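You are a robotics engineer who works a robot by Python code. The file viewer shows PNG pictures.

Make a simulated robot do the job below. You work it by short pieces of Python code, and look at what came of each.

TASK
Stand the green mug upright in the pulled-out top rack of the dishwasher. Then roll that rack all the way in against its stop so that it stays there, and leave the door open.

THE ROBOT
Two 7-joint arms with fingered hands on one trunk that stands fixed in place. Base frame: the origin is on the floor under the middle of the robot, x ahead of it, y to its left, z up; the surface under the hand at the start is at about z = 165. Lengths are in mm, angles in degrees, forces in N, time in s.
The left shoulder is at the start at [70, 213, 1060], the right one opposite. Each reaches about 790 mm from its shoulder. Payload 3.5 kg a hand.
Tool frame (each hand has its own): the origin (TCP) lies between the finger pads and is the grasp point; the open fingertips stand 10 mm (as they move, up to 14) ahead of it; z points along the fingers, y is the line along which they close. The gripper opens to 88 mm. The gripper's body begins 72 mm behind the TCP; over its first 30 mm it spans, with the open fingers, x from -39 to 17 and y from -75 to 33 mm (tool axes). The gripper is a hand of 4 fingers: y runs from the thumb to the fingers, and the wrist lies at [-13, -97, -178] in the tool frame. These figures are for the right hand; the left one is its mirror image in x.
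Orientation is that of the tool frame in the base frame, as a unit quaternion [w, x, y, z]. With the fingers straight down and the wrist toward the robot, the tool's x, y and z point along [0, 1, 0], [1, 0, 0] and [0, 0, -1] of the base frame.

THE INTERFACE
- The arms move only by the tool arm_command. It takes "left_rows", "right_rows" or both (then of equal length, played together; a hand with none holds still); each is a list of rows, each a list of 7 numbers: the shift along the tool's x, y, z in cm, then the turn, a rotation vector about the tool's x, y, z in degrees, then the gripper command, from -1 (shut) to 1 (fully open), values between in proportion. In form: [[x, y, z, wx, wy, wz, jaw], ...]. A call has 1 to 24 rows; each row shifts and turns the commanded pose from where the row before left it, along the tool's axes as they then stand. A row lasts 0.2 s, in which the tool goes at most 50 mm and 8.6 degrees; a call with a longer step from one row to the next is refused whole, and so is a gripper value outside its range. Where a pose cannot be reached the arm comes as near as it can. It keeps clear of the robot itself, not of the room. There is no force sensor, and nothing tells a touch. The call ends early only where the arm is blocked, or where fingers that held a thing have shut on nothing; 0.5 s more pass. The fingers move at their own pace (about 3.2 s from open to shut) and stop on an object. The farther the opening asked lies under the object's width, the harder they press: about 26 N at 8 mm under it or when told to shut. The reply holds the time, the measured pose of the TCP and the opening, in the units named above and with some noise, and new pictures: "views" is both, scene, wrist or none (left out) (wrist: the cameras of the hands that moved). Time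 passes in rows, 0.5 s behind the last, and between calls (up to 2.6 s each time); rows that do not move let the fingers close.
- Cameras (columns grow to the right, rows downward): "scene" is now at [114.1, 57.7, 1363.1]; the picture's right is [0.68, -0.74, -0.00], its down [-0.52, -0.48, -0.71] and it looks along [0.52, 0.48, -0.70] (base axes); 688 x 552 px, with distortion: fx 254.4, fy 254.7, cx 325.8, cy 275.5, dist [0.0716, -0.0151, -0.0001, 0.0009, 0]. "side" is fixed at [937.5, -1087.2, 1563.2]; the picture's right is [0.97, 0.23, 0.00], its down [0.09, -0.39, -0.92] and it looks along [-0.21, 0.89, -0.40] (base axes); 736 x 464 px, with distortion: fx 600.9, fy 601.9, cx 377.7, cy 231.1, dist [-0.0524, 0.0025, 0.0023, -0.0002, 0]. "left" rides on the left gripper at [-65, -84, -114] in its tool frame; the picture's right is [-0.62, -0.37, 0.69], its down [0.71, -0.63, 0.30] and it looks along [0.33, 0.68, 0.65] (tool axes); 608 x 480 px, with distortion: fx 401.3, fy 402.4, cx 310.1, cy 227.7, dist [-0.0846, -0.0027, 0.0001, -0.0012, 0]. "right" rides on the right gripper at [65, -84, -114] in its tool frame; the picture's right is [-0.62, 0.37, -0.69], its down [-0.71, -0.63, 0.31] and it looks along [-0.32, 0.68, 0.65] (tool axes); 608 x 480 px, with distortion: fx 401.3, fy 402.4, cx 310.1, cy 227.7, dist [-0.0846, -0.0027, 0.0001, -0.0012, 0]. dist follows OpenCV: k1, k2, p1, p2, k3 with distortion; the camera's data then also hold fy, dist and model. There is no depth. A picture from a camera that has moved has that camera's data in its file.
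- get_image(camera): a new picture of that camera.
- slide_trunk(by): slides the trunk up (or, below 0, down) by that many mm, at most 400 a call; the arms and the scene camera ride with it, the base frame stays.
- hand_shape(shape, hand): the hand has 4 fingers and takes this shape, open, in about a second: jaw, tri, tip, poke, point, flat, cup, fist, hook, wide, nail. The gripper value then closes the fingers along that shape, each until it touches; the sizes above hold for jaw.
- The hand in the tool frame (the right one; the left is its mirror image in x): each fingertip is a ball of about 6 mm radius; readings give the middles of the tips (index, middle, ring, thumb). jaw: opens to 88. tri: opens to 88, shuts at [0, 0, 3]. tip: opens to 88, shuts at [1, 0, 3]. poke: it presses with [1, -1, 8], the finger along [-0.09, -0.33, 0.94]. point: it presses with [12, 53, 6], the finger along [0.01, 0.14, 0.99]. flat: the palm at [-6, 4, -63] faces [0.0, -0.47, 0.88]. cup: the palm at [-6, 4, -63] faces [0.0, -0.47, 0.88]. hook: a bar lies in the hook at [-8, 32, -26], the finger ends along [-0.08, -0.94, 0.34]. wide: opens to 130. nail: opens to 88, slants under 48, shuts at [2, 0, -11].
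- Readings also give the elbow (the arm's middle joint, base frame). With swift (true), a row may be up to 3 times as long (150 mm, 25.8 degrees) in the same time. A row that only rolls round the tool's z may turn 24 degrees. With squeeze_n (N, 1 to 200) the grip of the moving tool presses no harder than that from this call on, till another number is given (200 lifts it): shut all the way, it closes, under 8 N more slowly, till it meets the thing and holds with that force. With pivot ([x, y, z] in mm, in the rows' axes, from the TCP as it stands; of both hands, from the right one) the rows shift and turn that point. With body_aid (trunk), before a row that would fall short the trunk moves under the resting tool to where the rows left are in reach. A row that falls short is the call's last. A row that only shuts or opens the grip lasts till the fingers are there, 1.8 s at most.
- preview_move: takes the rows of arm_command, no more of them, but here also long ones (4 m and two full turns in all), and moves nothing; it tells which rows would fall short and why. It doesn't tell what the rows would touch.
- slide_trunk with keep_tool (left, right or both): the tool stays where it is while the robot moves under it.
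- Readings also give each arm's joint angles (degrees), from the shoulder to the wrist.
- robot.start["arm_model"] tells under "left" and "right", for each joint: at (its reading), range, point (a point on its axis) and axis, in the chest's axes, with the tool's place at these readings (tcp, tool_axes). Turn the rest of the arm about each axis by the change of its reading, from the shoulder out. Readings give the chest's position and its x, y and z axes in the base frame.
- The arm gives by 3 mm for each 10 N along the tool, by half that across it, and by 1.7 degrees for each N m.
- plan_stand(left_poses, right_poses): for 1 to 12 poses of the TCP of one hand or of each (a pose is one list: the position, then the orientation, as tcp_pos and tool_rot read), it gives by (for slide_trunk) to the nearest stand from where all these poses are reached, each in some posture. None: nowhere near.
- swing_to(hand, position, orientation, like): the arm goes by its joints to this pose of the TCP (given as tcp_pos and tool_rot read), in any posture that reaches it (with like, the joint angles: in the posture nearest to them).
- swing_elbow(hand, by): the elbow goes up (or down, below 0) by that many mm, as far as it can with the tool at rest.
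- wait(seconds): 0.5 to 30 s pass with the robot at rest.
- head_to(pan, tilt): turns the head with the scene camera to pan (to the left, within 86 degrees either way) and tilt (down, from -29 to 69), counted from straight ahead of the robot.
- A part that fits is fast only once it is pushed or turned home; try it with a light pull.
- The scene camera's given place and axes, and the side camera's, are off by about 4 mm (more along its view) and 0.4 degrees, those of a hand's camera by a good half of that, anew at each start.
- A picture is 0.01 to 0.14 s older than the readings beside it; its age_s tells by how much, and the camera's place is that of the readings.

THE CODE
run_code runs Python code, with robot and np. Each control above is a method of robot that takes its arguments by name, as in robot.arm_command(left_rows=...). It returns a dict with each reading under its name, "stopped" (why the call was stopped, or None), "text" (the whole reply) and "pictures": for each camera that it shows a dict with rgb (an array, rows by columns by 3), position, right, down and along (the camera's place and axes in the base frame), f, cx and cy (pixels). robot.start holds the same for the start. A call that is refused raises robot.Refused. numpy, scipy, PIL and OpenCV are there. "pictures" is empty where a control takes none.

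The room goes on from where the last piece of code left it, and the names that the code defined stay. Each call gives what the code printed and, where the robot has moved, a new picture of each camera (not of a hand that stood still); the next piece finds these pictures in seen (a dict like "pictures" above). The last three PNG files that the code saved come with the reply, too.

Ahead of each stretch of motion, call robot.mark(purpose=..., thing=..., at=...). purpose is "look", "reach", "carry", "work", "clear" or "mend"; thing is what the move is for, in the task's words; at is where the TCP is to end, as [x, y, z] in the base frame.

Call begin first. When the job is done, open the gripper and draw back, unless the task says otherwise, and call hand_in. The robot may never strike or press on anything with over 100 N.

Request:
begin()

```text
The code runs in /workdir/runs/start0.
t: 0.0
left_tcp_pos: [375.1, 416.5, 1127.0]
left_tool_rot: [0.0, 0.708, 0.707, 0.0]
left_grip_width: 87.6
left_shape: jaw
left_fingertips: [[-5.2, 49.1, 2.1], [9.1, 49.6, 2.8], [23.0, 50.3, 0.0], [0.5, -49.7, 0.7]]
left_joint angles: [166.7, -6.6, -73.6, 104.5, -68.4, -35.2, -9.0]
left_elbow: [147.8, 205.8, 1347.2]
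right_tcp_pos: [560.4, 44.9, 1112.9]
right_tool_rot: [0.0, 0.707, 0.707, -0.001]
right_grip_width: 87.7
right_shape: jaw
right_fingertips: [[4.8, 48.1, 2.0], [-9.1, 49.7, 2.8], [-22.9, 50.5, 0.4], [-0.6, -49.9, 1.1]]
right_joint angles: [148.3, -14.3, 46.7, 60.3, 54.7, -40.8, -10.3]
right_elbow: [234.2, -118.0, 1287.2]
trunk travel left (down, up): [-623.0, 217.0]
chest position: [3.5, 1.8, 1058.8]
chest axes: [[1.0, -0.0004, -0.0025], [0.0004, 1.0, -0.0014], [0.0025, 0.0014, 1.0]]
head pan, tilt: [42.6, 44.6]
at 0 s; pictures: scene, right, left, side
```

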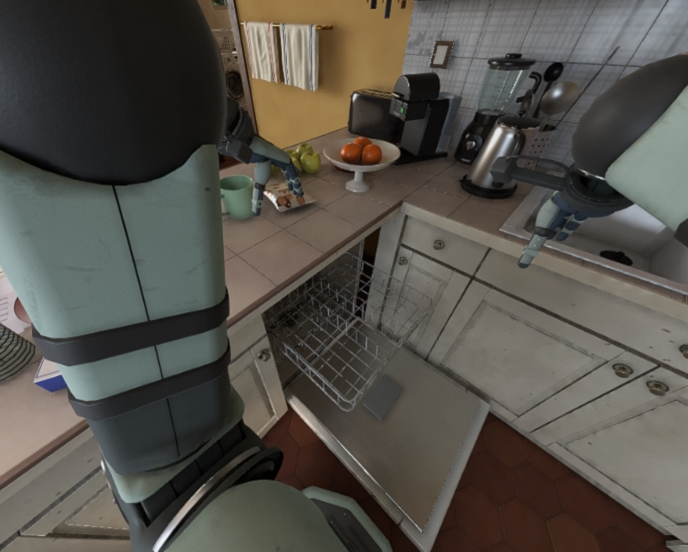

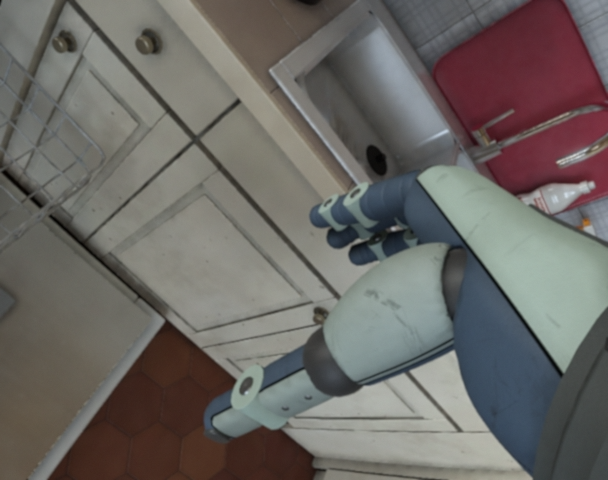

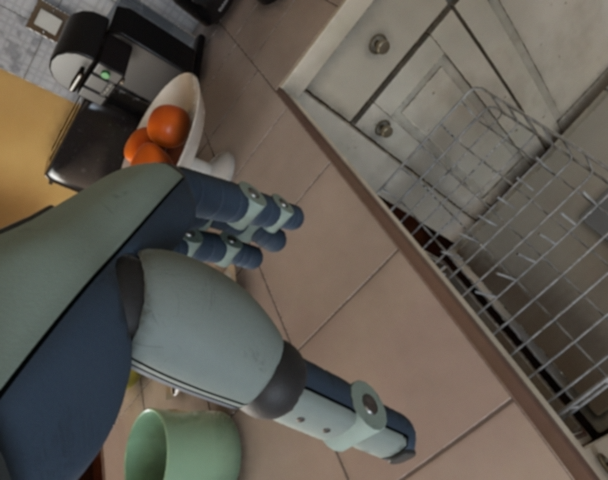

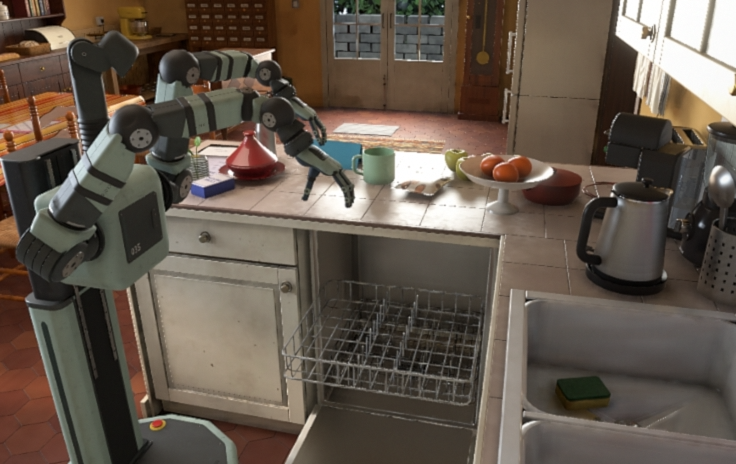

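```python
import cv2, numpy as np
from PIL import Image
S=robot.start
print(S.keys())
for k,p in S['pictures'].items():
    print(k,{a:(b if a!='rgb' else b.shape) for a,b in p.items()})
print(S['arm_model'])
def crop(p,box,sc,name,grid=20):
    im=p['rgb'] if isinstance(p,dict) else p
    x0,y0,x1,y1=box
    c=cv2.resize(np.ascontiguousarray(im[y0:y1,x0:x1]),None,fx=sc,fy=sc,interpolation=cv2.INTER_CUBIC)
    if grid:
        for x in range((x0//grid+1)*grid,x1,grid):
            X=int((x-x0+.5)*sc); cv2.line(c,(X,0),(X,8),(255,255,0),1); cv2.putText(c,str(x),(X-12,20),0,.4,(255,255,0),1)
        for y in range((y0//grid+1)*grid,y1,grid):
            Y=int((y-y0+.5)*sc); cv2.line(c,(0,Y),(8,Y),(255,255,0),1); cv2.putText(c,str(y),(10,Y+4),0,.4,(255,255,0),1)
    Image.fromarray(c).save(name)
P=S['pictures']
crop(P['side'],(260,200,520,440),4,'a.png')
crop(P['scene'],(200,150,460,430),4,'b.png')
crop(P['side'],(320,120,460,210),7,'c.png',10)
```

```text
dict_keys(['stopped', 'text', 't', 'left_tcp_pos', 'left_tool_rot', 'left_grip_width', 'left_shape', 'left_fingertips', 'left_joint angles', 'left_elbow', 'right_tcp_pos', 'right_tool_rot', 'right_grip_width', 'right_shape', 'right_fingertips', 'right_joint angles', 'right_elbow', 'trunk travel left (down, up)', 'chest position', 'chest axes', 'head pan, tilt', 'pictures', 'arm_model'])
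scene {'position': array([ 114.1,   57.7, 1363.1]), 'right': array([ 6.765e-01, -7.365e-01, -6.000e-04]), 'down': array([-0.519 , -0.4761, -0.7099]), 'along': array([ 0.5225,  0.4806, -0.7043]), 'f': 254.4, 'cx': 325.8, 'cy': 275.5, 'fy': 254.7, 'dist': array([ 0.0716, -0.0151, -0.0001,  0.0009,  0.    ]), 'model': 'radial', 'age_s': 0.107, 'rgb': (552, 688, 3)}
right {'position': array([ 476.5,  110.9, 1226.3]), 'right': array([ 0.3683, -0.6209,  0.692 ]), 'down': array([-0.6316, -0.7133, -0.3038]), 'along': array([ 0.6822, -0.3252, -0.6549]), 'f': 401.3, 'cx': 310.1, 'cy': 227.7, 'fy': 402.4, 'dist': array([-0.0846, -0.0027,  0.0001, -0.0012,  0.    ]), 'model': 'radial', 'age_s': 0.091, 'rgb': (480, 608, 3)}
left {'position': array([ 291.8,  351.2, 1240.6]), 'right': array([-0.3697, -0.6205, -0.6916]), 'down': array([-0.6306,  0.7142, -0.3038]), 'along': array([ 0.6825,  0.3238, -0.6553]), 'f': 401.3, 'cx': 310.1, 'cy': 227.7, 'fy': 402.4, 'dist': array([-0.0846, -0.0027,  0.0001, -0.0012,  0.    ]), 'model': 'radial', 'age_s': 0.088, 'rgb': (480, 608, 3)}
side {'position': array([  937.5, -1087.2,  1563.2]), 'right': array([0.9735, 0.2286, 0.    ]), 'down': array([ 0.092 , -0.3919, -0.9154]), 'along': array([-0.2093,  0.8911, -0.4026]), 'f': 600.9, 'cx': 377.7, 'cy': 231.1, 'fy': 601.9, 'dist': array([-0.0524,  0.0025,  0.0023, -0.0002,  0.    ]), 'model': 'radial', 'age_s': 0.101, 'rgb': (464, 736, 3)}
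{'left': {'at': [166.67, -6.59, -73.6, 104.51, -68.38, -35.16, -9.02], 'range': [[-66.0, 170.0], [-23.0, 147.0], [-147.0, 147.0], [2.0, 144.0], [-84.0, 84.0], [-115.0, 115.0], [-172.0, 172.0]], 'point': [[67.4, 143.9, 0.5], [67.4, 211.4, 0.6], [87.5, 201.1, 86.2], [143.0, 204.7, 287.3], [203.2, 419.3, 270.4], [271.8, 425.8, 248.2], [305.0, 425.9, 204.5]], 'axis': [[0.0, -1.0, -0.0014], [-0.9736, -0.0003, 0.2282], [-0.2267, 0.1161, -0.967], [-0.9266, 0.28, 0.2508], [0.2946, 0.1264, 0.9472], [0.1243, -0.9879, 0.0931], [-0.605, -0.0011, 0.7963]], 'slides': [False, False, False, False, False, False, False], 'tcp': [369.3, 413.5, 70.8], 'tool_axes': [[0.0005, 1.0, 0.0018], [1.0, -0.0005, 0.0039], [0.0039, 0.0018, -1.0]]}, 'right': {'at': [148.26, -14.27, 46.72, 60.31, 54.65, -40.76, -10.27], 'range': [[-66.0, 170.0], [-23.0, 147.0], [-147.0, 147.0], [2.0, 144.0], [-84.0, 84.0], [-115.0, 115.0], [-172.0, 172.0]], 'point': [[67.4, -146.9, 0.1], [67.4, -214.4, 0.0], [112.3, -192.7, 73.1], [231.4, -121.5, 228.9], [387.2, 37.4, 249.3], [457.3, 29.0, 233.8], [490.6, 29.0, 190.0]], 'axis': [[0.0, -1.0, -0.0014], [0.8518, 0.0007, -0.5239], [0.5077, 0.2453, 0.8258], [-0.7086, 0.6641, 0.2384], [-0.1984, 0.1367, -0.9705], [-0.1423, -0.9838, -0.1094], [0.605, 0.0011, -0.7962]], 'slides': [False, False, False, False, False, False, False], 'tcp': [554.9, 41.8, 56.3], 'tool_axes': [[0.0003, 1.0, 0.0016], [1.0, -0.0004, 0.004], [0.004, 0.0016, -1.0]]}}
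at 0 s; pictures: a.png, b.png, c.png
```

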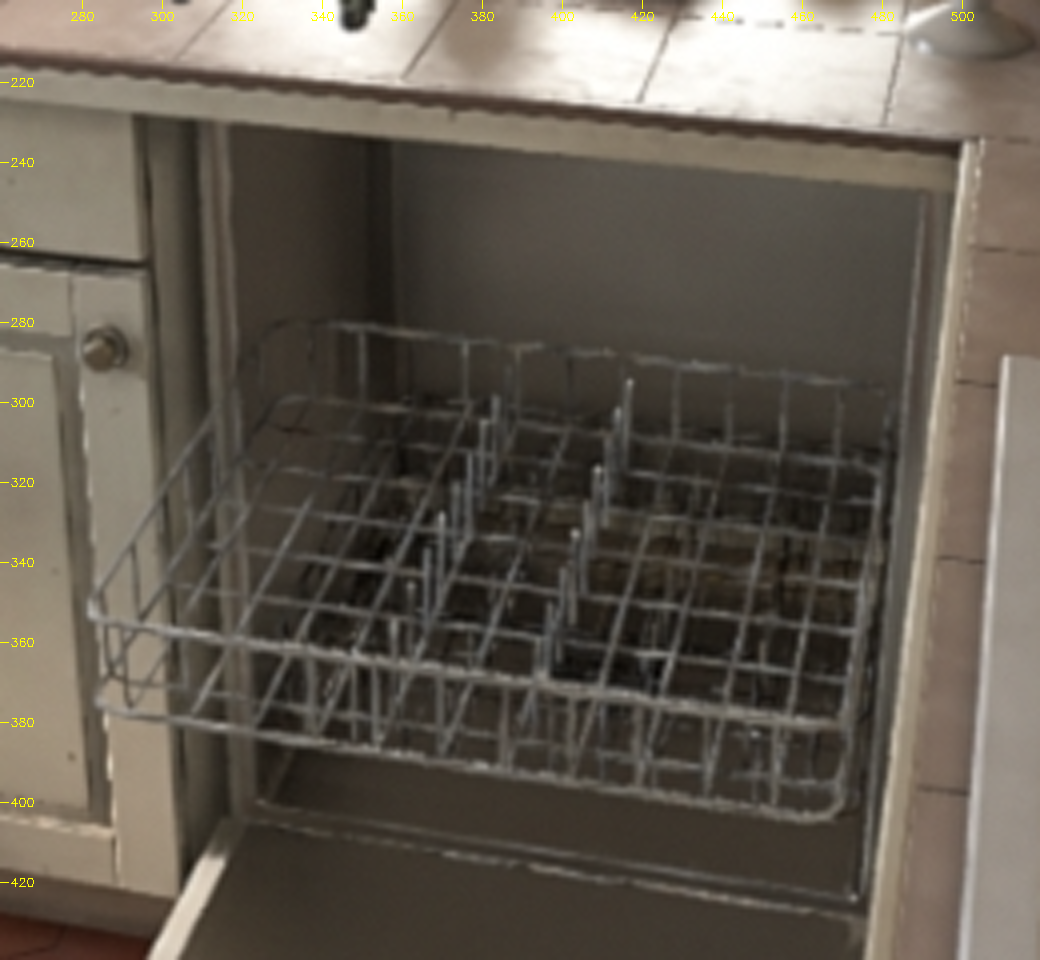

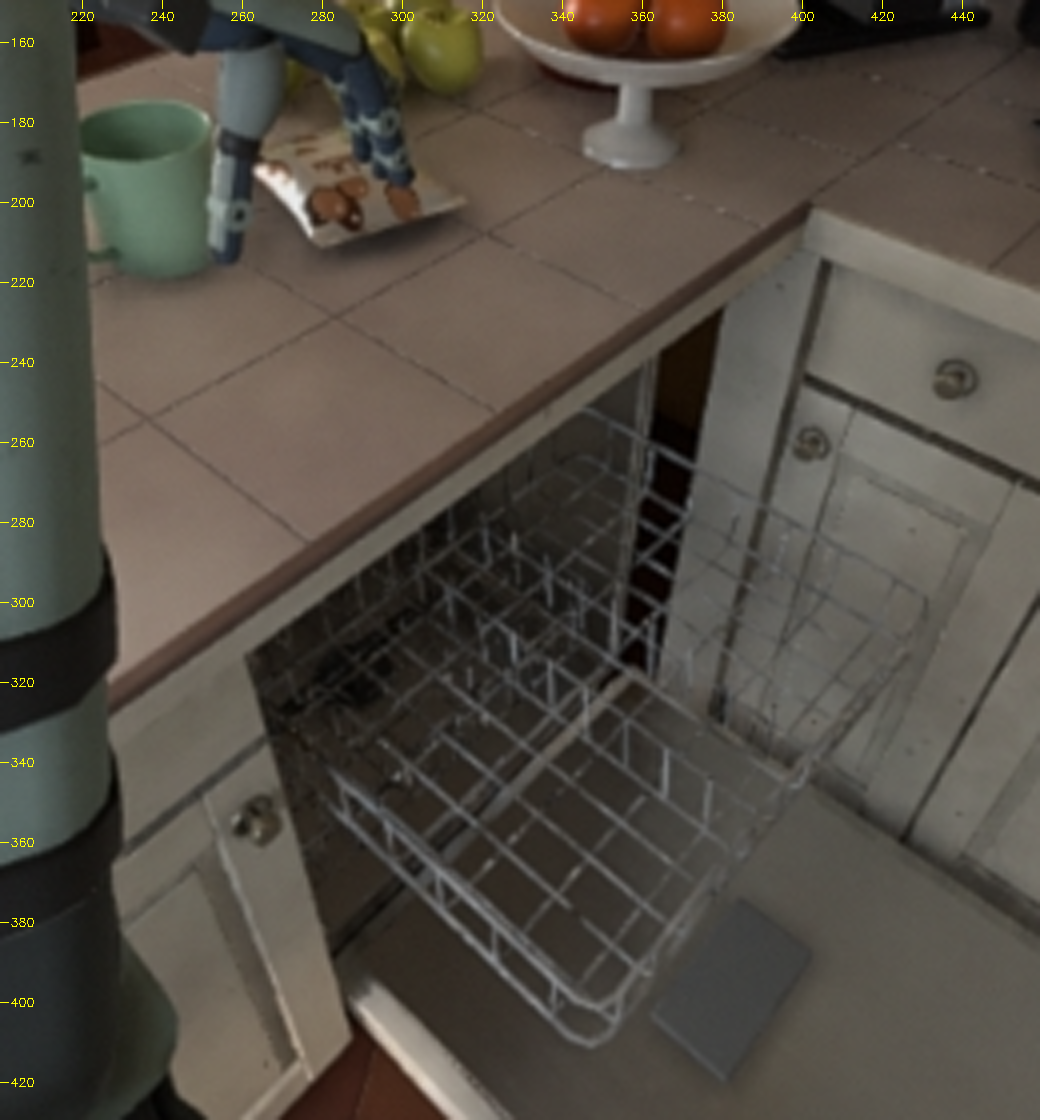

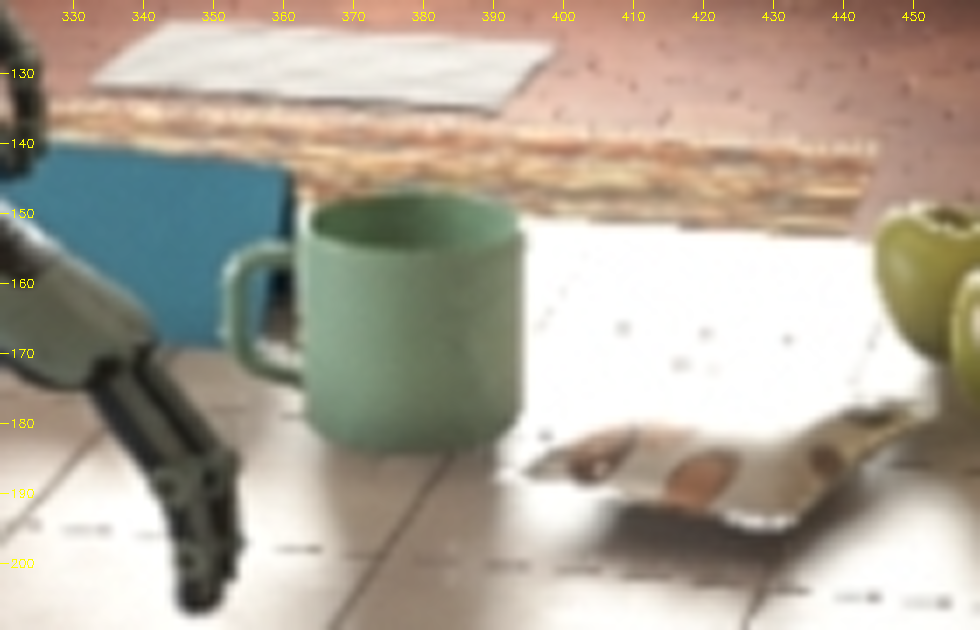

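```python
def K(p): return np.array([[p['f'],0,p['cx']],[0,p.get('fy',p['f']),p['cy']],[0,0,1.]])
def Rc(p): return np.array([p['right'],p['down'],p['along']])
def ray(p,u,v):
    x=cv2.undistortPointsIter(np.array([[[u,v]]],float),K(p),np.array(p['dist'],float),None,None,(3,100,1e-9))[0,0]
    d=Rc(p).T@np.array([x[0],x[1],1]); return np.array(p['position'],float),d/np.linalg.norm(d)
def proj(p,X):
    X=np.atleast_2d(np.array(X,float)); c=(X-p['position'])@Rc(p).T
    return cv2.projectPoints(c,np.zeros(3),np.zeros(3),K(p),np.array(p['dist'],float))[0][:,0]
def onz(p,u,v,z,ax=2):
    o,d=ray(p,u,v); return o+d*(z-o[ax])/d[ax]
def tri(*obs):
    A=np.zeros((3,3));b=np.zeros(3);rs=[]
    for p,u,v in obs:
        o,d=ray(p,u,v);M=np.eye(3)-np.outer(d,d);A+=M;b+=M@o;rs.append((o,M))
    X=np.linalg.solve(A,b); return X.round(1),[round(np.linalg.norm(M@(X-o)),1) for o,M in rs]
np.set_printoptions(suppress=True,precision=2,linewidth=150)
print('mug top',tri((P['side'],378.7,151.2),(P['scene'],235.7,181.5)))
print('counter corner',tri((P['side'],500,235),(P['scene'],402,200.5),(P['left'],279,88)))
print('rack front left top',tri((P['side'],283,353),(P['scene'],349,401)))
print('rack front left bot',tri((P['side'],285,377),(P['scene'],347,410)))
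print('rack front right top',tri((P['side'],471,380),(P['scene'],431,299),(P['left'],476,88),(P['right'],102,158)))
crop(P['left'],(360,60,608,440),3,'a.png')
crop(P['left'],(100,380,280,480),5,'b.png')
crop(P['right'],(0,20,160,280),4,'c.png')
```

```text
mug top (array([ 498.7,  794.6, 1002.4]), [np.float64(0.7), np.float64(0.7)])
counter corner (array([922.6, 431. , 902.7]), [np.float64(2.8), np.float64(1.9), np.float64(4.0)])
rack front left top (array([363.2, 196.6, 586.1]), [np.float64(4.1), np.float64(4.1)])
rack front left bot (array([363.7, 198.7, 504.1]), [np.float64(2.9), np.float64(2.9)])
rack front right top (array([879.3, 198.8, 581.9]), [np.float64(5.9), np.float64(2.7), np.float64(0.5), np.float64(3.9)])
at 0 s; pictures: a.png, b.png, c.png
```

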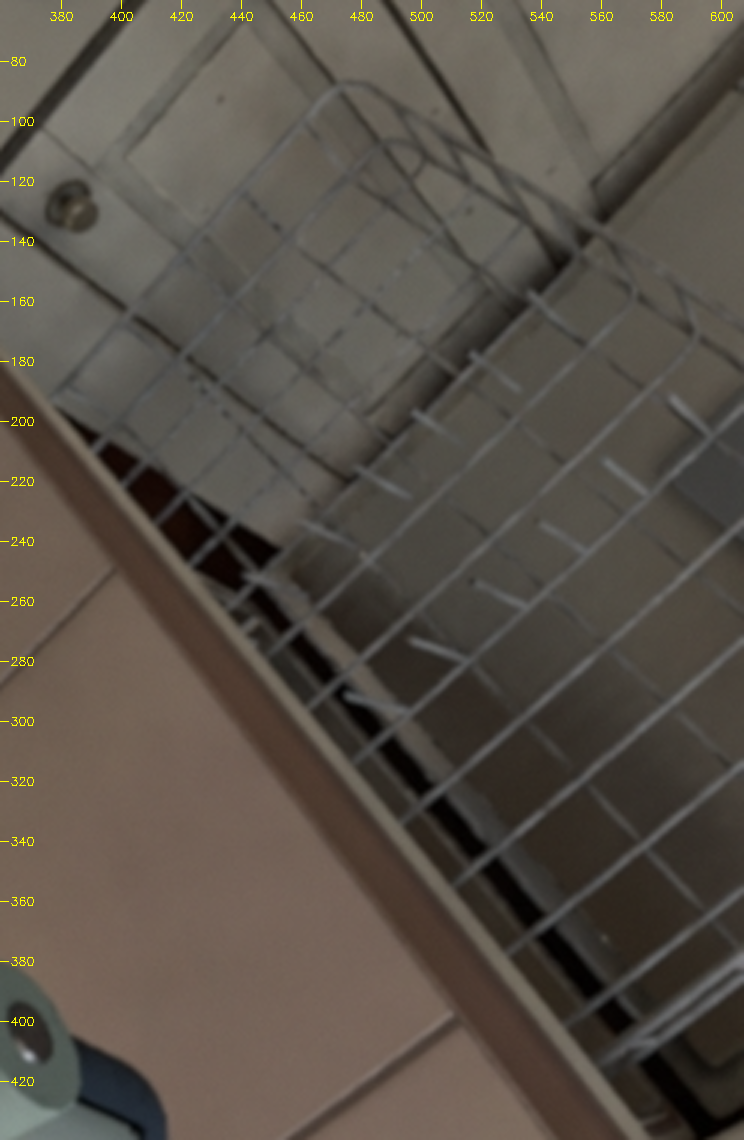

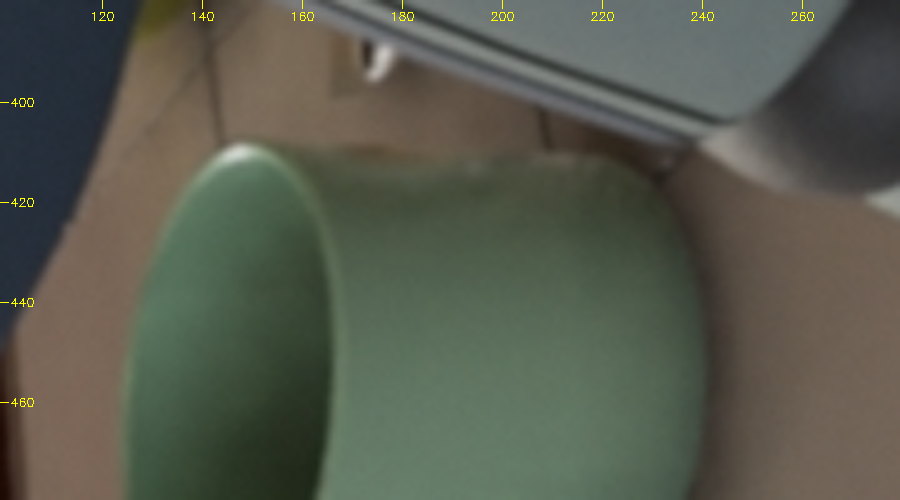

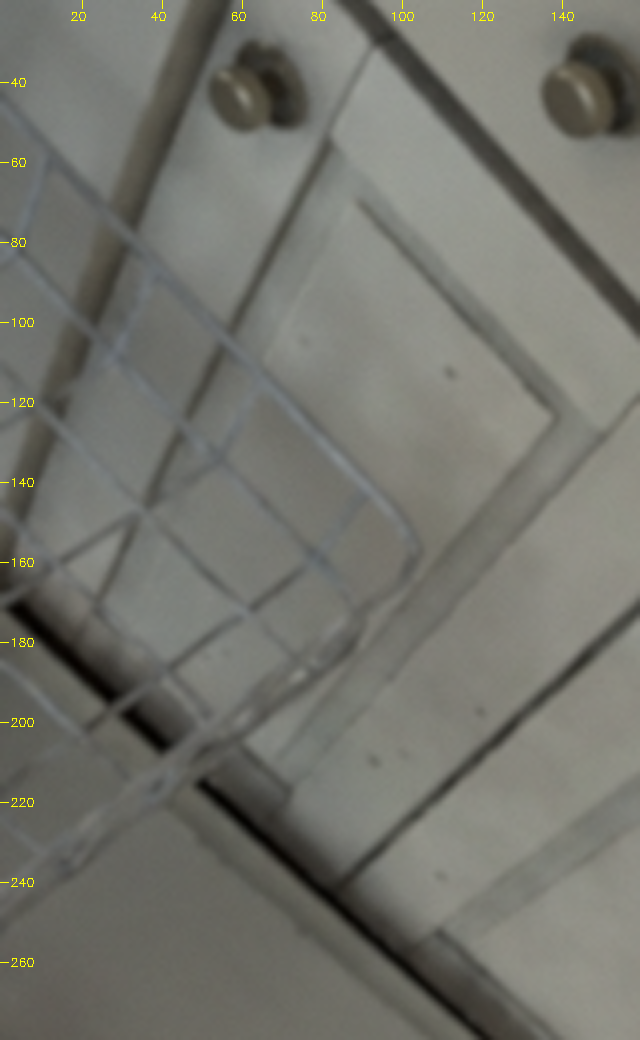

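```python
def avg(cam,n=6):
    ps=[robot.get_image(camera=cam) for i in range(n)]
    ps=[q['pictures'][cam] for q in ps]
    p=dict(ps[-1]); p['rgb']=np.mean([q['rgb'].astype(float) for q in ps],0).round().astype(np.uint8)
    for k in ['position','right','down','along']: p[k]=np.mean([q[k] for q in ps],0)
    return p
A={c:avg(c,4) for c in ['scene','side','left','right']}
for c in A: print(c,A[c]['position'],A[c]['along'])
def over(p,box,sc,name,curves,gain=1.0):
    x0,y0,x1,y1=box
    c=cv2.resize(np.ascontiguousarray(p['rgb'][y0:y1,x0:x1]),None,fx=sc,fy=sc,interpolation=cv2.INTER_CUBIC)
    c=np.clip(c.astype(float)*gain,0,255).astype(np.uint8)
    for X in curves:
        uv=(proj(p,X)-[x0,y0]+.5)*sc-.5
        for q in uv:
            if abs(q).max()<1e4: cv2.circle(c,(int(round(q[0])),int(round(q[1]))),1,(255,0,0),-1)
    if name: Image.fromarray(c).save(name)
    return c
def circ(x,y,z,r,n=40):
    t=np.linspace(0,2*np.pi,n,endpoint=False); return np.c_[x+r*np.cos(t),y+r*np.sin(t),np.full(n,z)]
cv=[circ(498.7,794.6,1002.4,50),circ(498.7,794.6,903,43),circ(498.7,794.6,912,50)]
over(A['side'],(340,130,410,200),10,'a.png',cv)
over(A['scene'],(205,160,275,230),10,'b.png',cv)
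over(A['left'],(100,380,280,480),5,'c.png',cv)
```

```text
scene [ 114.1   57.7 1363.1] [ 0.52  0.48 -0.7 ]
side [  937.5 -1087.2  1563.2] [-0.21  0.89 -0.4 ]
left [ 291.8  351.2 1240.6] [ 0.68  0.32 -0.66]
right [ 476.5  110.9 1226.3] [ 0.68 -0.33 -0.65]
at 0 s; pictures: a.png, b.png, c.png
```

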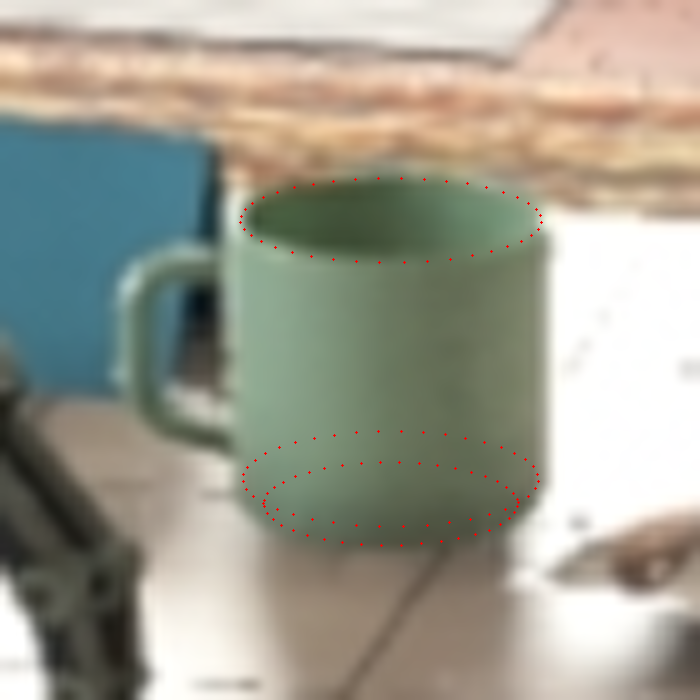

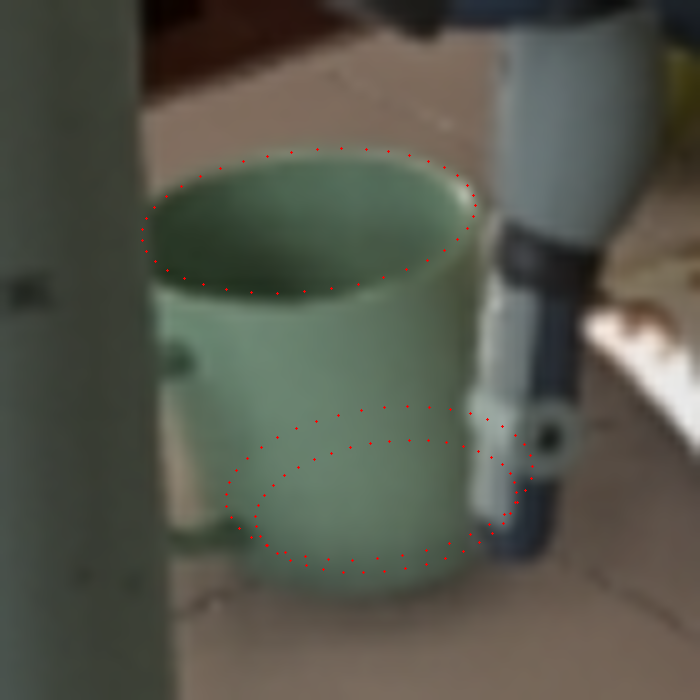

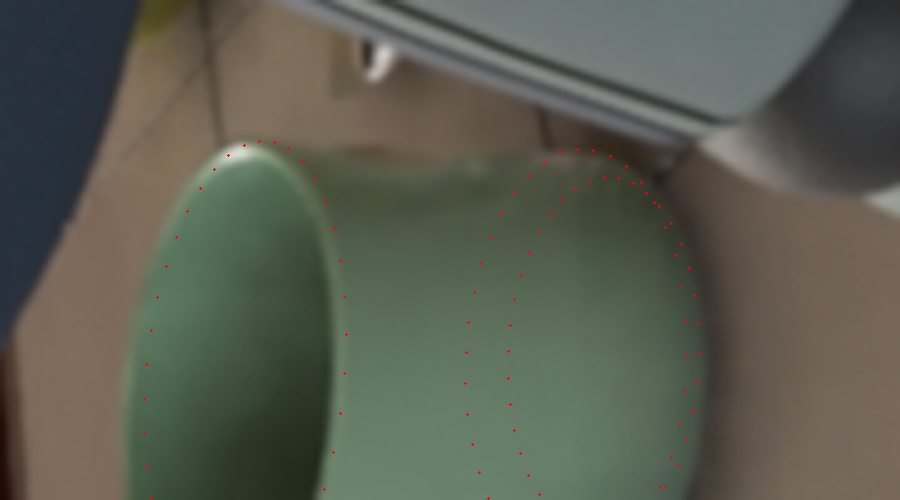

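```python
def ortho(p,z,xr=(320,920),yr=(150,700),s=1.5,gain=1.5,grid=50):
    xs=np.arange(xr[0],xr[1],1/s); ys=np.arange(yr[1],yr[0],-1/s)
    X,Y=np.meshgrid(xs,ys); W=np.c_[X.ravel(),Y.ravel(),np.full(X.size,z)]
    c=(W-p['position'])@Rc(p).T; x=c[:,0]/c[:,2]; y=c[:,1]/c[:,2]; r2=x*x+y*y
    k1,k2,p1,p2,k3=p['dist']; f=1+k1*r2+k2*r2**2
    u=(x*f+2*p1*x*y+p2*(r2+2*x*x))*p['f']+p['cx']; v=(y*f+p1*(r2+2*y*y)+2*p2*x*y)*p['fy']+p['cy']
    bad=(c[:,2]<1)|(r2>3); u[bad]=-9
    im=cv2.remap(p['rgb'],u.reshape(X.shape).astype(np.float32),v.reshape(X.shape).astype(np.float32),cv2.INTER_CUBIC)
    im=np.clip(im*float(gain),0,255).astype(np.uint8)
    for x in range((xr[0]//grid+1)*grid,xr[1],grid):
        a=int((x-xr[0])*s); cv2.line(im,(a,0),(a,8),(255,255,0),1); cv2.putText(im,str(x),(a-12,20),0,.4,(255,255,0),1); cv2.line(im,(a,im.shape[0]-8),(a,im.shape[0]),(255,255,0),1)
    for y in range((yr[0]//grid+1)*grid,yr[1],grid):
        a=int((yr[1]-y)*s); cv2.line(im,(0,a),(8,a),(255,255,0),1); cv2.putText(im,str(y),(10,a+4),0,.4,(255,255,0),1)
    return im
for c,n in zip(['scene','left','side'],'abc'): Image.fromarray(ortho(A[c],505)).save(n+'.png')
```

```text
at 0 s; pictures: a.png, b.png, c.png
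```

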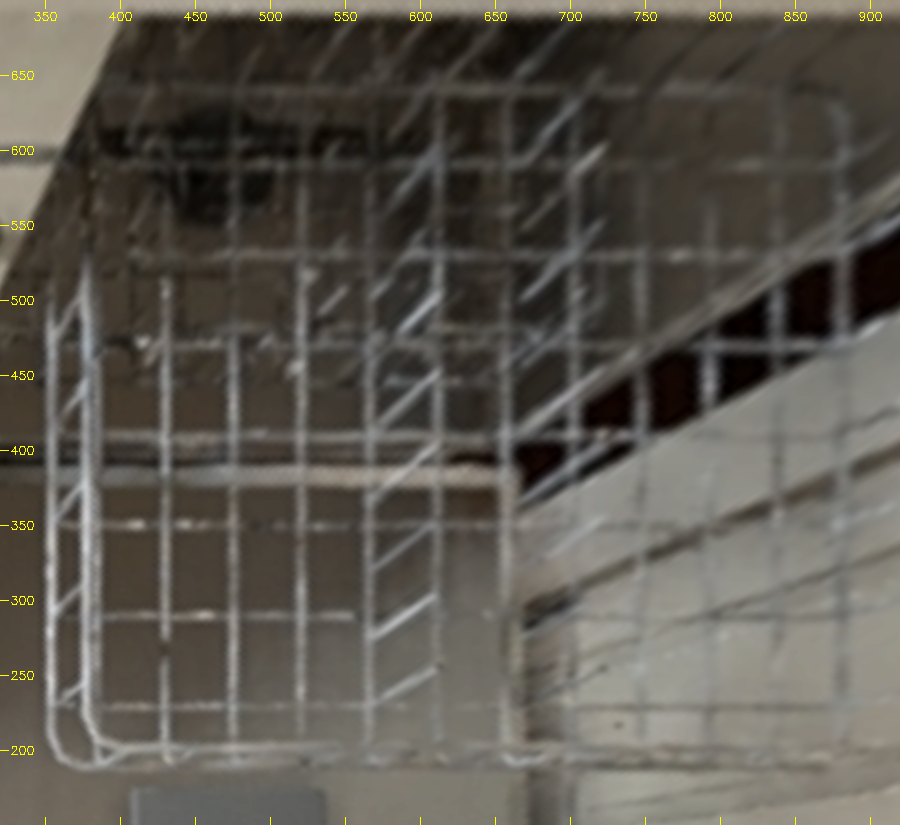

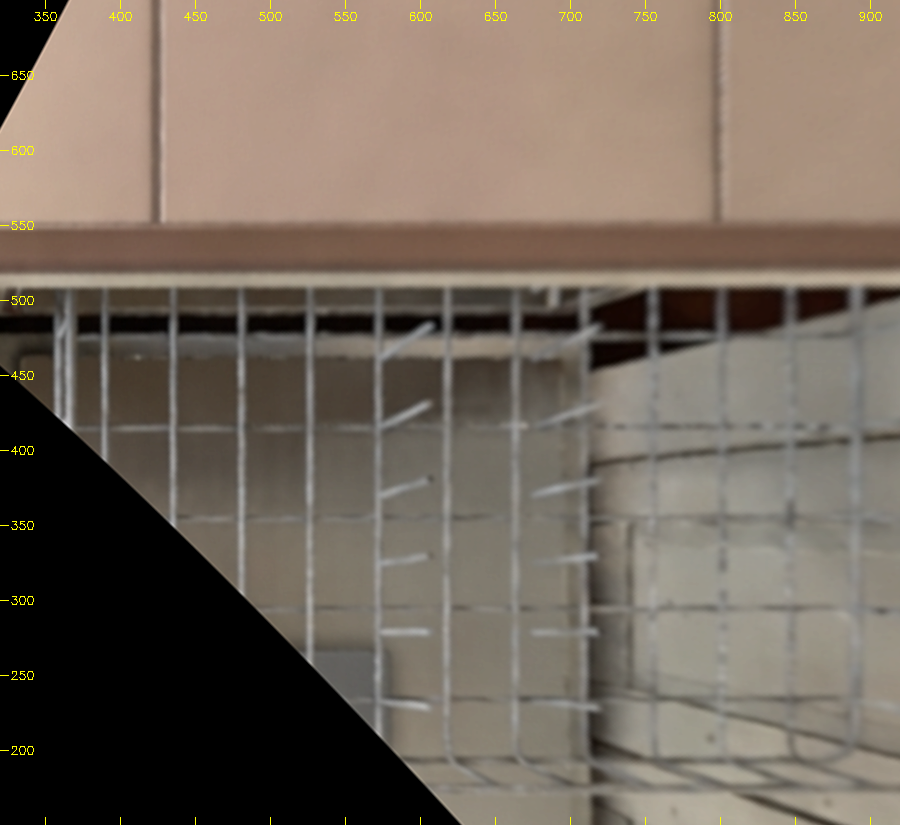

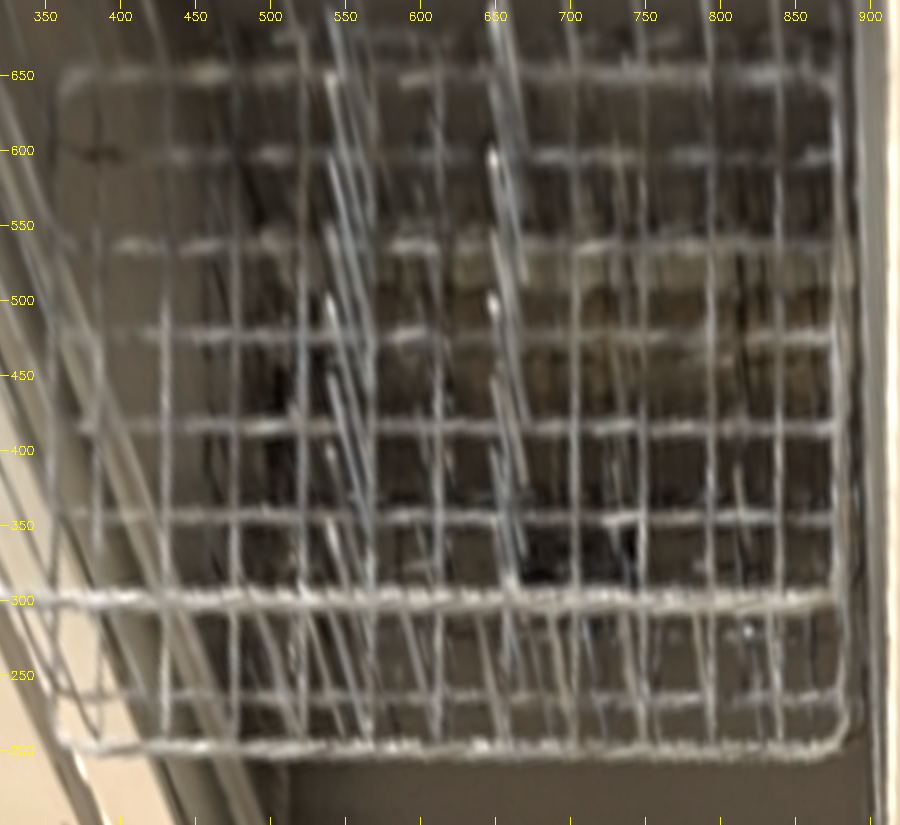

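```python
from scipy.spatial.transform import Rotation as Ro, Slerp
from scipy.optimize import least_squares
def q2R(q): return Ro.from_quat([q[1],q[2],q[3],q[0]]).as_matrix()
def R2q(R): q=Ro.from_matrix(R).as_quat(); return [float(q[3]),float(q[0]),float(q[1]),float(q[2])]
def Rt(psi,th):
    a,t=np.radians([psi,th]); y=np.array([-np.sin(a),np.cos(a),0]); z=np.array([np.cos(a)*np.sin(t),np.sin(a)*np.sin(t),-np.cos(t)])
    return np.c_[np.cross(y,z),y,z]
AM=S['arm_model']['left']
def fk(q,st):
    R=np.eye(3);t=np.zeros(3);pts=[]
    for i in range(7):
        p=np.array(AM['point'][i]);a=np.array(AM['axis'][i]);a=a/np.linalg.norm(a)
        pts.append(R@p+t)
        Ri=Ro.from_rotvec(a*np.radians(q[i]-AM['at'][i])).as_matrix()
        t=t+R@(p-Ri@p);R=R@Ri
    C=np.array(st['chest axes']).T;c=np.array(st['chest position'])
    return C@(R@np.array(AM['tcp'])+t)+c, C@R@np.array(AM['tool_axes']).T, np.array(pts)@C.T+c
def rows_from(p0,R0,poses,g):
    rows=[]
    for i,(p,R) in enumerate(poses):
        gi=g[i] if hasattr(g,'__len__') else g
        rows.append([*map(float,R0.T@(np.array(p)-p0)/10),*map(float,np.degrees(Ro.from_matrix(R0.T@R).as_rotvec())),float(gi)]); p0=np.array(p,float);R0=R
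    return rows
p0=np.array(S['left_tcp_pos']);R0=q2R(S['left_tool_rot'])
for psi in (0,10,20,30):
  for th in (35,40,45,50):
    r=robot.plan_stand(left_poses=[[497,797,982]+R2q(Rt(psi,th))])
    print(psi,th,r['text'][:150].replace('\n',' '))
Rg=Rt(14,45); pg=np.array([497,797,982.])
r=robot.preview_move(left_rows=rows_from(p0,R0,[(pg-Rg[:,2]*80+[0,0,20],Rg),(pg,Rg)],1)); print(r)
```

```text
0 35 by: None
0 40 by: None
0 45 by: None
0 50 by: None
10 35 by: None
10 40 by: None
10 45 by: 0.0
10 50 by: 0.0
20 35 by: None
20 40 by: None
20 45 by: 0.0
20 50 by: 0.0
30 35 by: None
30 40 by: None
30 45 by: None
30 50 by: 0.0
{'stopped': None, 'text': 'every row is in reach\nleft fingertips at the last pose, as now bent (base frame): [[488.0, 845.0, 985.0], [479.0, 844.0, 975.0], [467.0, 841.0, 967.0], [508.0, 748.0, 982.0]]', 'every row is in reach': '', 'left fingertips at the last pose, as now bent (base frame)': [[488.0, 845.0, 985.0], [479.0, 844.0, 975.0], [467.0, 841.0, 967.0], [508.0, 748.0, 982.0]], 'pictures': {}}
at 0 s; pictures: scene, side
```

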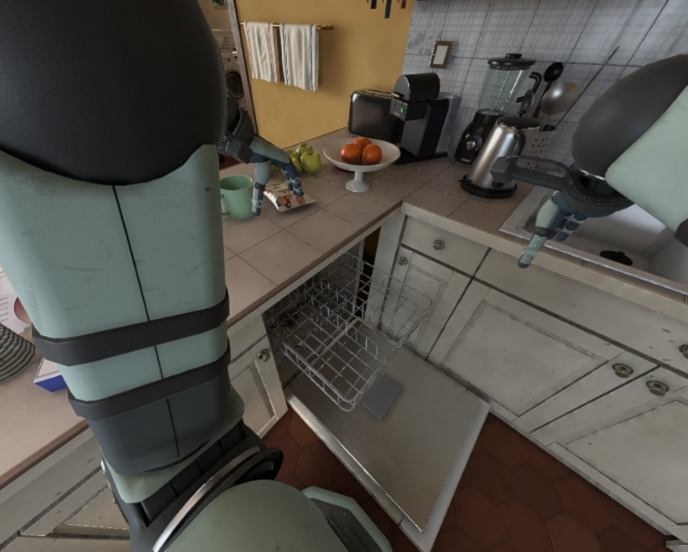

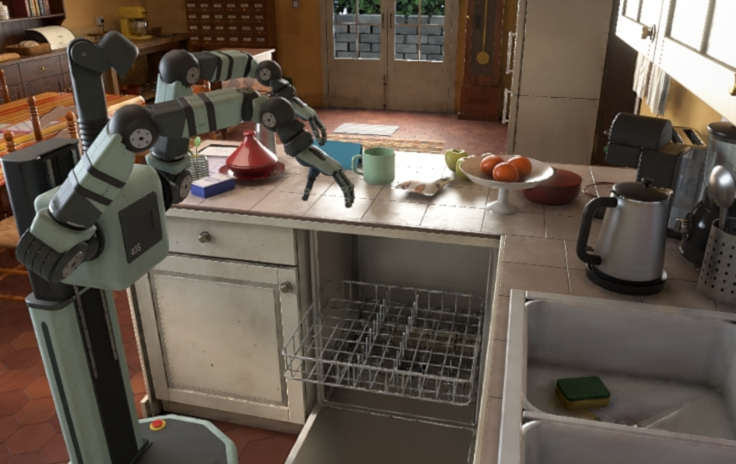

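```python
for n,uv in dict(tagine=(253,175),grey=(267,165),teal=(335,168),bag=(422,190),box=(212,190),bagcorner=(394,187)).items(): print(n,onz(A['side'],*uv,903))
crop(A['side'],(170,90,400,220),5,'a.png')
crop(A['scene'],(170,80,340,240),6,'b.png')
def ik(p,R,q0,st,w=0.02):
    lo,hi=np.array(AM['range']).T
    def f(q):
        a,B,_=fk(q,st); return np.r_[a-p,np.degrees(Ro.from_matrix(B.T@R).as_rotvec())*3,w*(q-q0)]
    r=least_squares(f,np.clip(q0,lo+.1,hi-.1),bounds=(lo,hi)); return r.x,np.linalg.norm(r.fun[:6])
def interp(pa,Ra,pb,Rb,n):
    s=Slerp([0,1],Ro.from_matrix([Ra,Rb])); return [(np.array(pa)+(np.array(pb)-pa)*t,s(t).as_matrix()) for t in np.linspace(0,1,n+1)[1:]]
Rg=Rt(16,50)
q=np.array(S['left_joint angles'])
path=interp(p0,R0,pg-Rg[:,2]*90,Rg,12)+interp(pg-Rg[:,2]*90,Rg,pg,Rg,3)+interp(pg,Rg,[454,310,1050],Rt(35,50),8)+interp([454,310,1050],Rt(35,50),[454,320,590],Rt(35,50),8)
for p,R in path:
    q,e=ik(p,R,q,S); pts=fk(q,S)[2]; print(p.round(),q.round(),round(e,1),pts[3].round(),pts[5].round())
```

```text
tagine [ 61.39 746.49 903.  ]
grey [ 63.71 864.98 903.  ]
teal [316.62 885.99 903.  ]
bag [658.37 727.8  903.  ]
box [ -5.75 574.26 903.  ]
bagcorner [564.33 735.23 903.  ]
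[ 380.  447. 1120.] [166.  -3. -75. 104. -65. -30.  -6.] 0.0 [ 151.  226. 1344.] [ 270.  453. 1290.]
[ 384.  477. 1112.] [165.   0. -76. 104. -61. -25.  -3.] 0.0 [ 152.  243. 1343.] [ 263.  475. 1275.]
[ 389.  507. 1105.] [165.   4. -76. 104. -58. -20.   1.] 0.0 [ 154.  260. 1340.] [ 258.  495. 1260.]
[ 394.  537. 1098.] [164.   7. -76. 103. -54. -15.   7.] 0.0 [ 156.  277. 1336.] [ 255.  514. 1244.]
[ 398.  567. 1091.] [163.  10. -76. 102. -50. -11.  12.] 0.0 [ 160.  293. 1331.] [ 255.  531. 1229.]
[ 403.  597. 1083.] [162.  13. -75. 100. -45.  -6.  19.] 0.0 [ 164.  308. 1324.] [ 256.  547. 1214.]
[ 408.  627. 1076.] [161.  16. -73.  98. -40.  -3.  27.] 0.0 [ 169.  322. 1317.] [ 261.  562. 1200.]
[ 412.  657. 1069.] [159.  19. -71.  95. -35.   0.  35.] 0.0 [ 175.  336. 1308.] [ 268.  578. 1187.]
[ 417.  688. 1062.] [157.  22. -69.  92. -29.   2.  44.] 0.0 [ 181.  350. 1298.] [ 277.  593. 1174.]
[ 421.  718. 1054.] [155.  26. -66.  87. -22.   2.  54.] 0.0 [ 189.  364. 1285.] [ 289.  609. 1163.]
[ 426.  748. 1047.] [152.  29. -62.  81. -15.   0.  63.] 0.0 [ 197.  379. 1270.] [ 303.  627. 1153.]
[ 431.  778. 1040.] [149.  33. -58.  74.  -8.  -3.  72.] 0.0 [ 205.  395. 1251.] [ 319.  645. 1144.]
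[ 453.  784. 1021.] [143.  36. -54.  69.  -6.  -4.  74.] 0.0 [ 219.  404. 1231.] [ 341.  651. 1125.]
[ 475.  791. 1001.] [137.  38. -50.  62.  -5.  -5.  76.] 0.0 [ 233.  413. 1207.] [ 363.  658. 1106.]
[497. 797. 982.] [130.  41. -45.  54.  -4.  -7.  78.] 0.0 [ 246.  421. 1179.] [ 385.  664. 1087.]
[492. 736. 990.] [138.  28. -47.  76.   2.   1.  81.] 0.0 [ 253.  372. 1231.] [ 385.  599. 1095.]
[486. 675. 999.] [142.  18. -45.  92.   9.   5.  87.] 0.0 [ 255.  324. 1264.] [ 386.  534. 1104.]
[ 481.  614. 1008.] [146.   8. -41. 103.  15.   6.  95.] 0.0 [ 253.  273. 1286.] [ 386.  469. 1112.]
[ 476.  554. 1016.] [148.  -2. -35. 112.  21.   3. 103.] 0.0 [ 246.  220. 1298.] [ 387.  404. 1121.]
[ 470.  493. 1024.] [151. -12. -29. 119.  25.  -3. 112.] 0.0 [ 233.  166. 1303.] [ 388.  340. 1129.]
[ 465.  432. 1033.] [155. -21. -21. 122.  27. -13. 120.] 0.0 [ 212.  116. 1301.] [ 389.  275. 1138.]
[ 459.  371. 1042.] [161. -23.  -5. 122.  38. -23. 124.] 0.0 [ 186.  100. 1308.] [ 390.  212. 1146.]
[ 454.  310. 1050.] [164. -23.   9. 119.  51. -34. 126.] 0.0 [ 172.   93. 1311.] [ 391.  148. 1155.]
[454. 311. 992.] [156. -23.  10. 122.  50. -28. 136.] 0.0 [ 207.   94. 1294.] [ 391.  149. 1097.]
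[454. 312. 935.] [146. -23.  10. 123.  50. -22. 145.] 0.0 [ 246.   93. 1266.] [ 391.  150. 1040.]
[454. 314. 878.] [134. -23.   9. 120.  52. -17. 152.] 0.0 [ 284.   93. 1227.] [391. 152. 982.]
[454. 315. 820.] [122. -23.   7. 116.  53. -13. 157.] 0.0 [ 314.   94. 1180.] [391. 153. 925.]
[454. 316. 762.] [110. -23.   4. 109.  55. -11. 160.] 0.0 [ 335.   96. 1126.] [391. 154. 867.]
[454. 318. 705.] [ 98. -23.   1.  99.  56. -10. 161.] 0.0 [ 344.   98. 1070.] [391. 155. 810.]
[454. 319. 648.] [ 86. -22.  -3.  87.  57. -10. 160.] 0.0 [ 342.  102. 1012.] [391. 157. 752.]
[454. 320. 590.] [ 73. -21.  -8.  72.  57. -12. 158.] 0.0 [327. 109. 952.] [391. 158. 695.]
at 0 s; pictures: a.png, b.png
```

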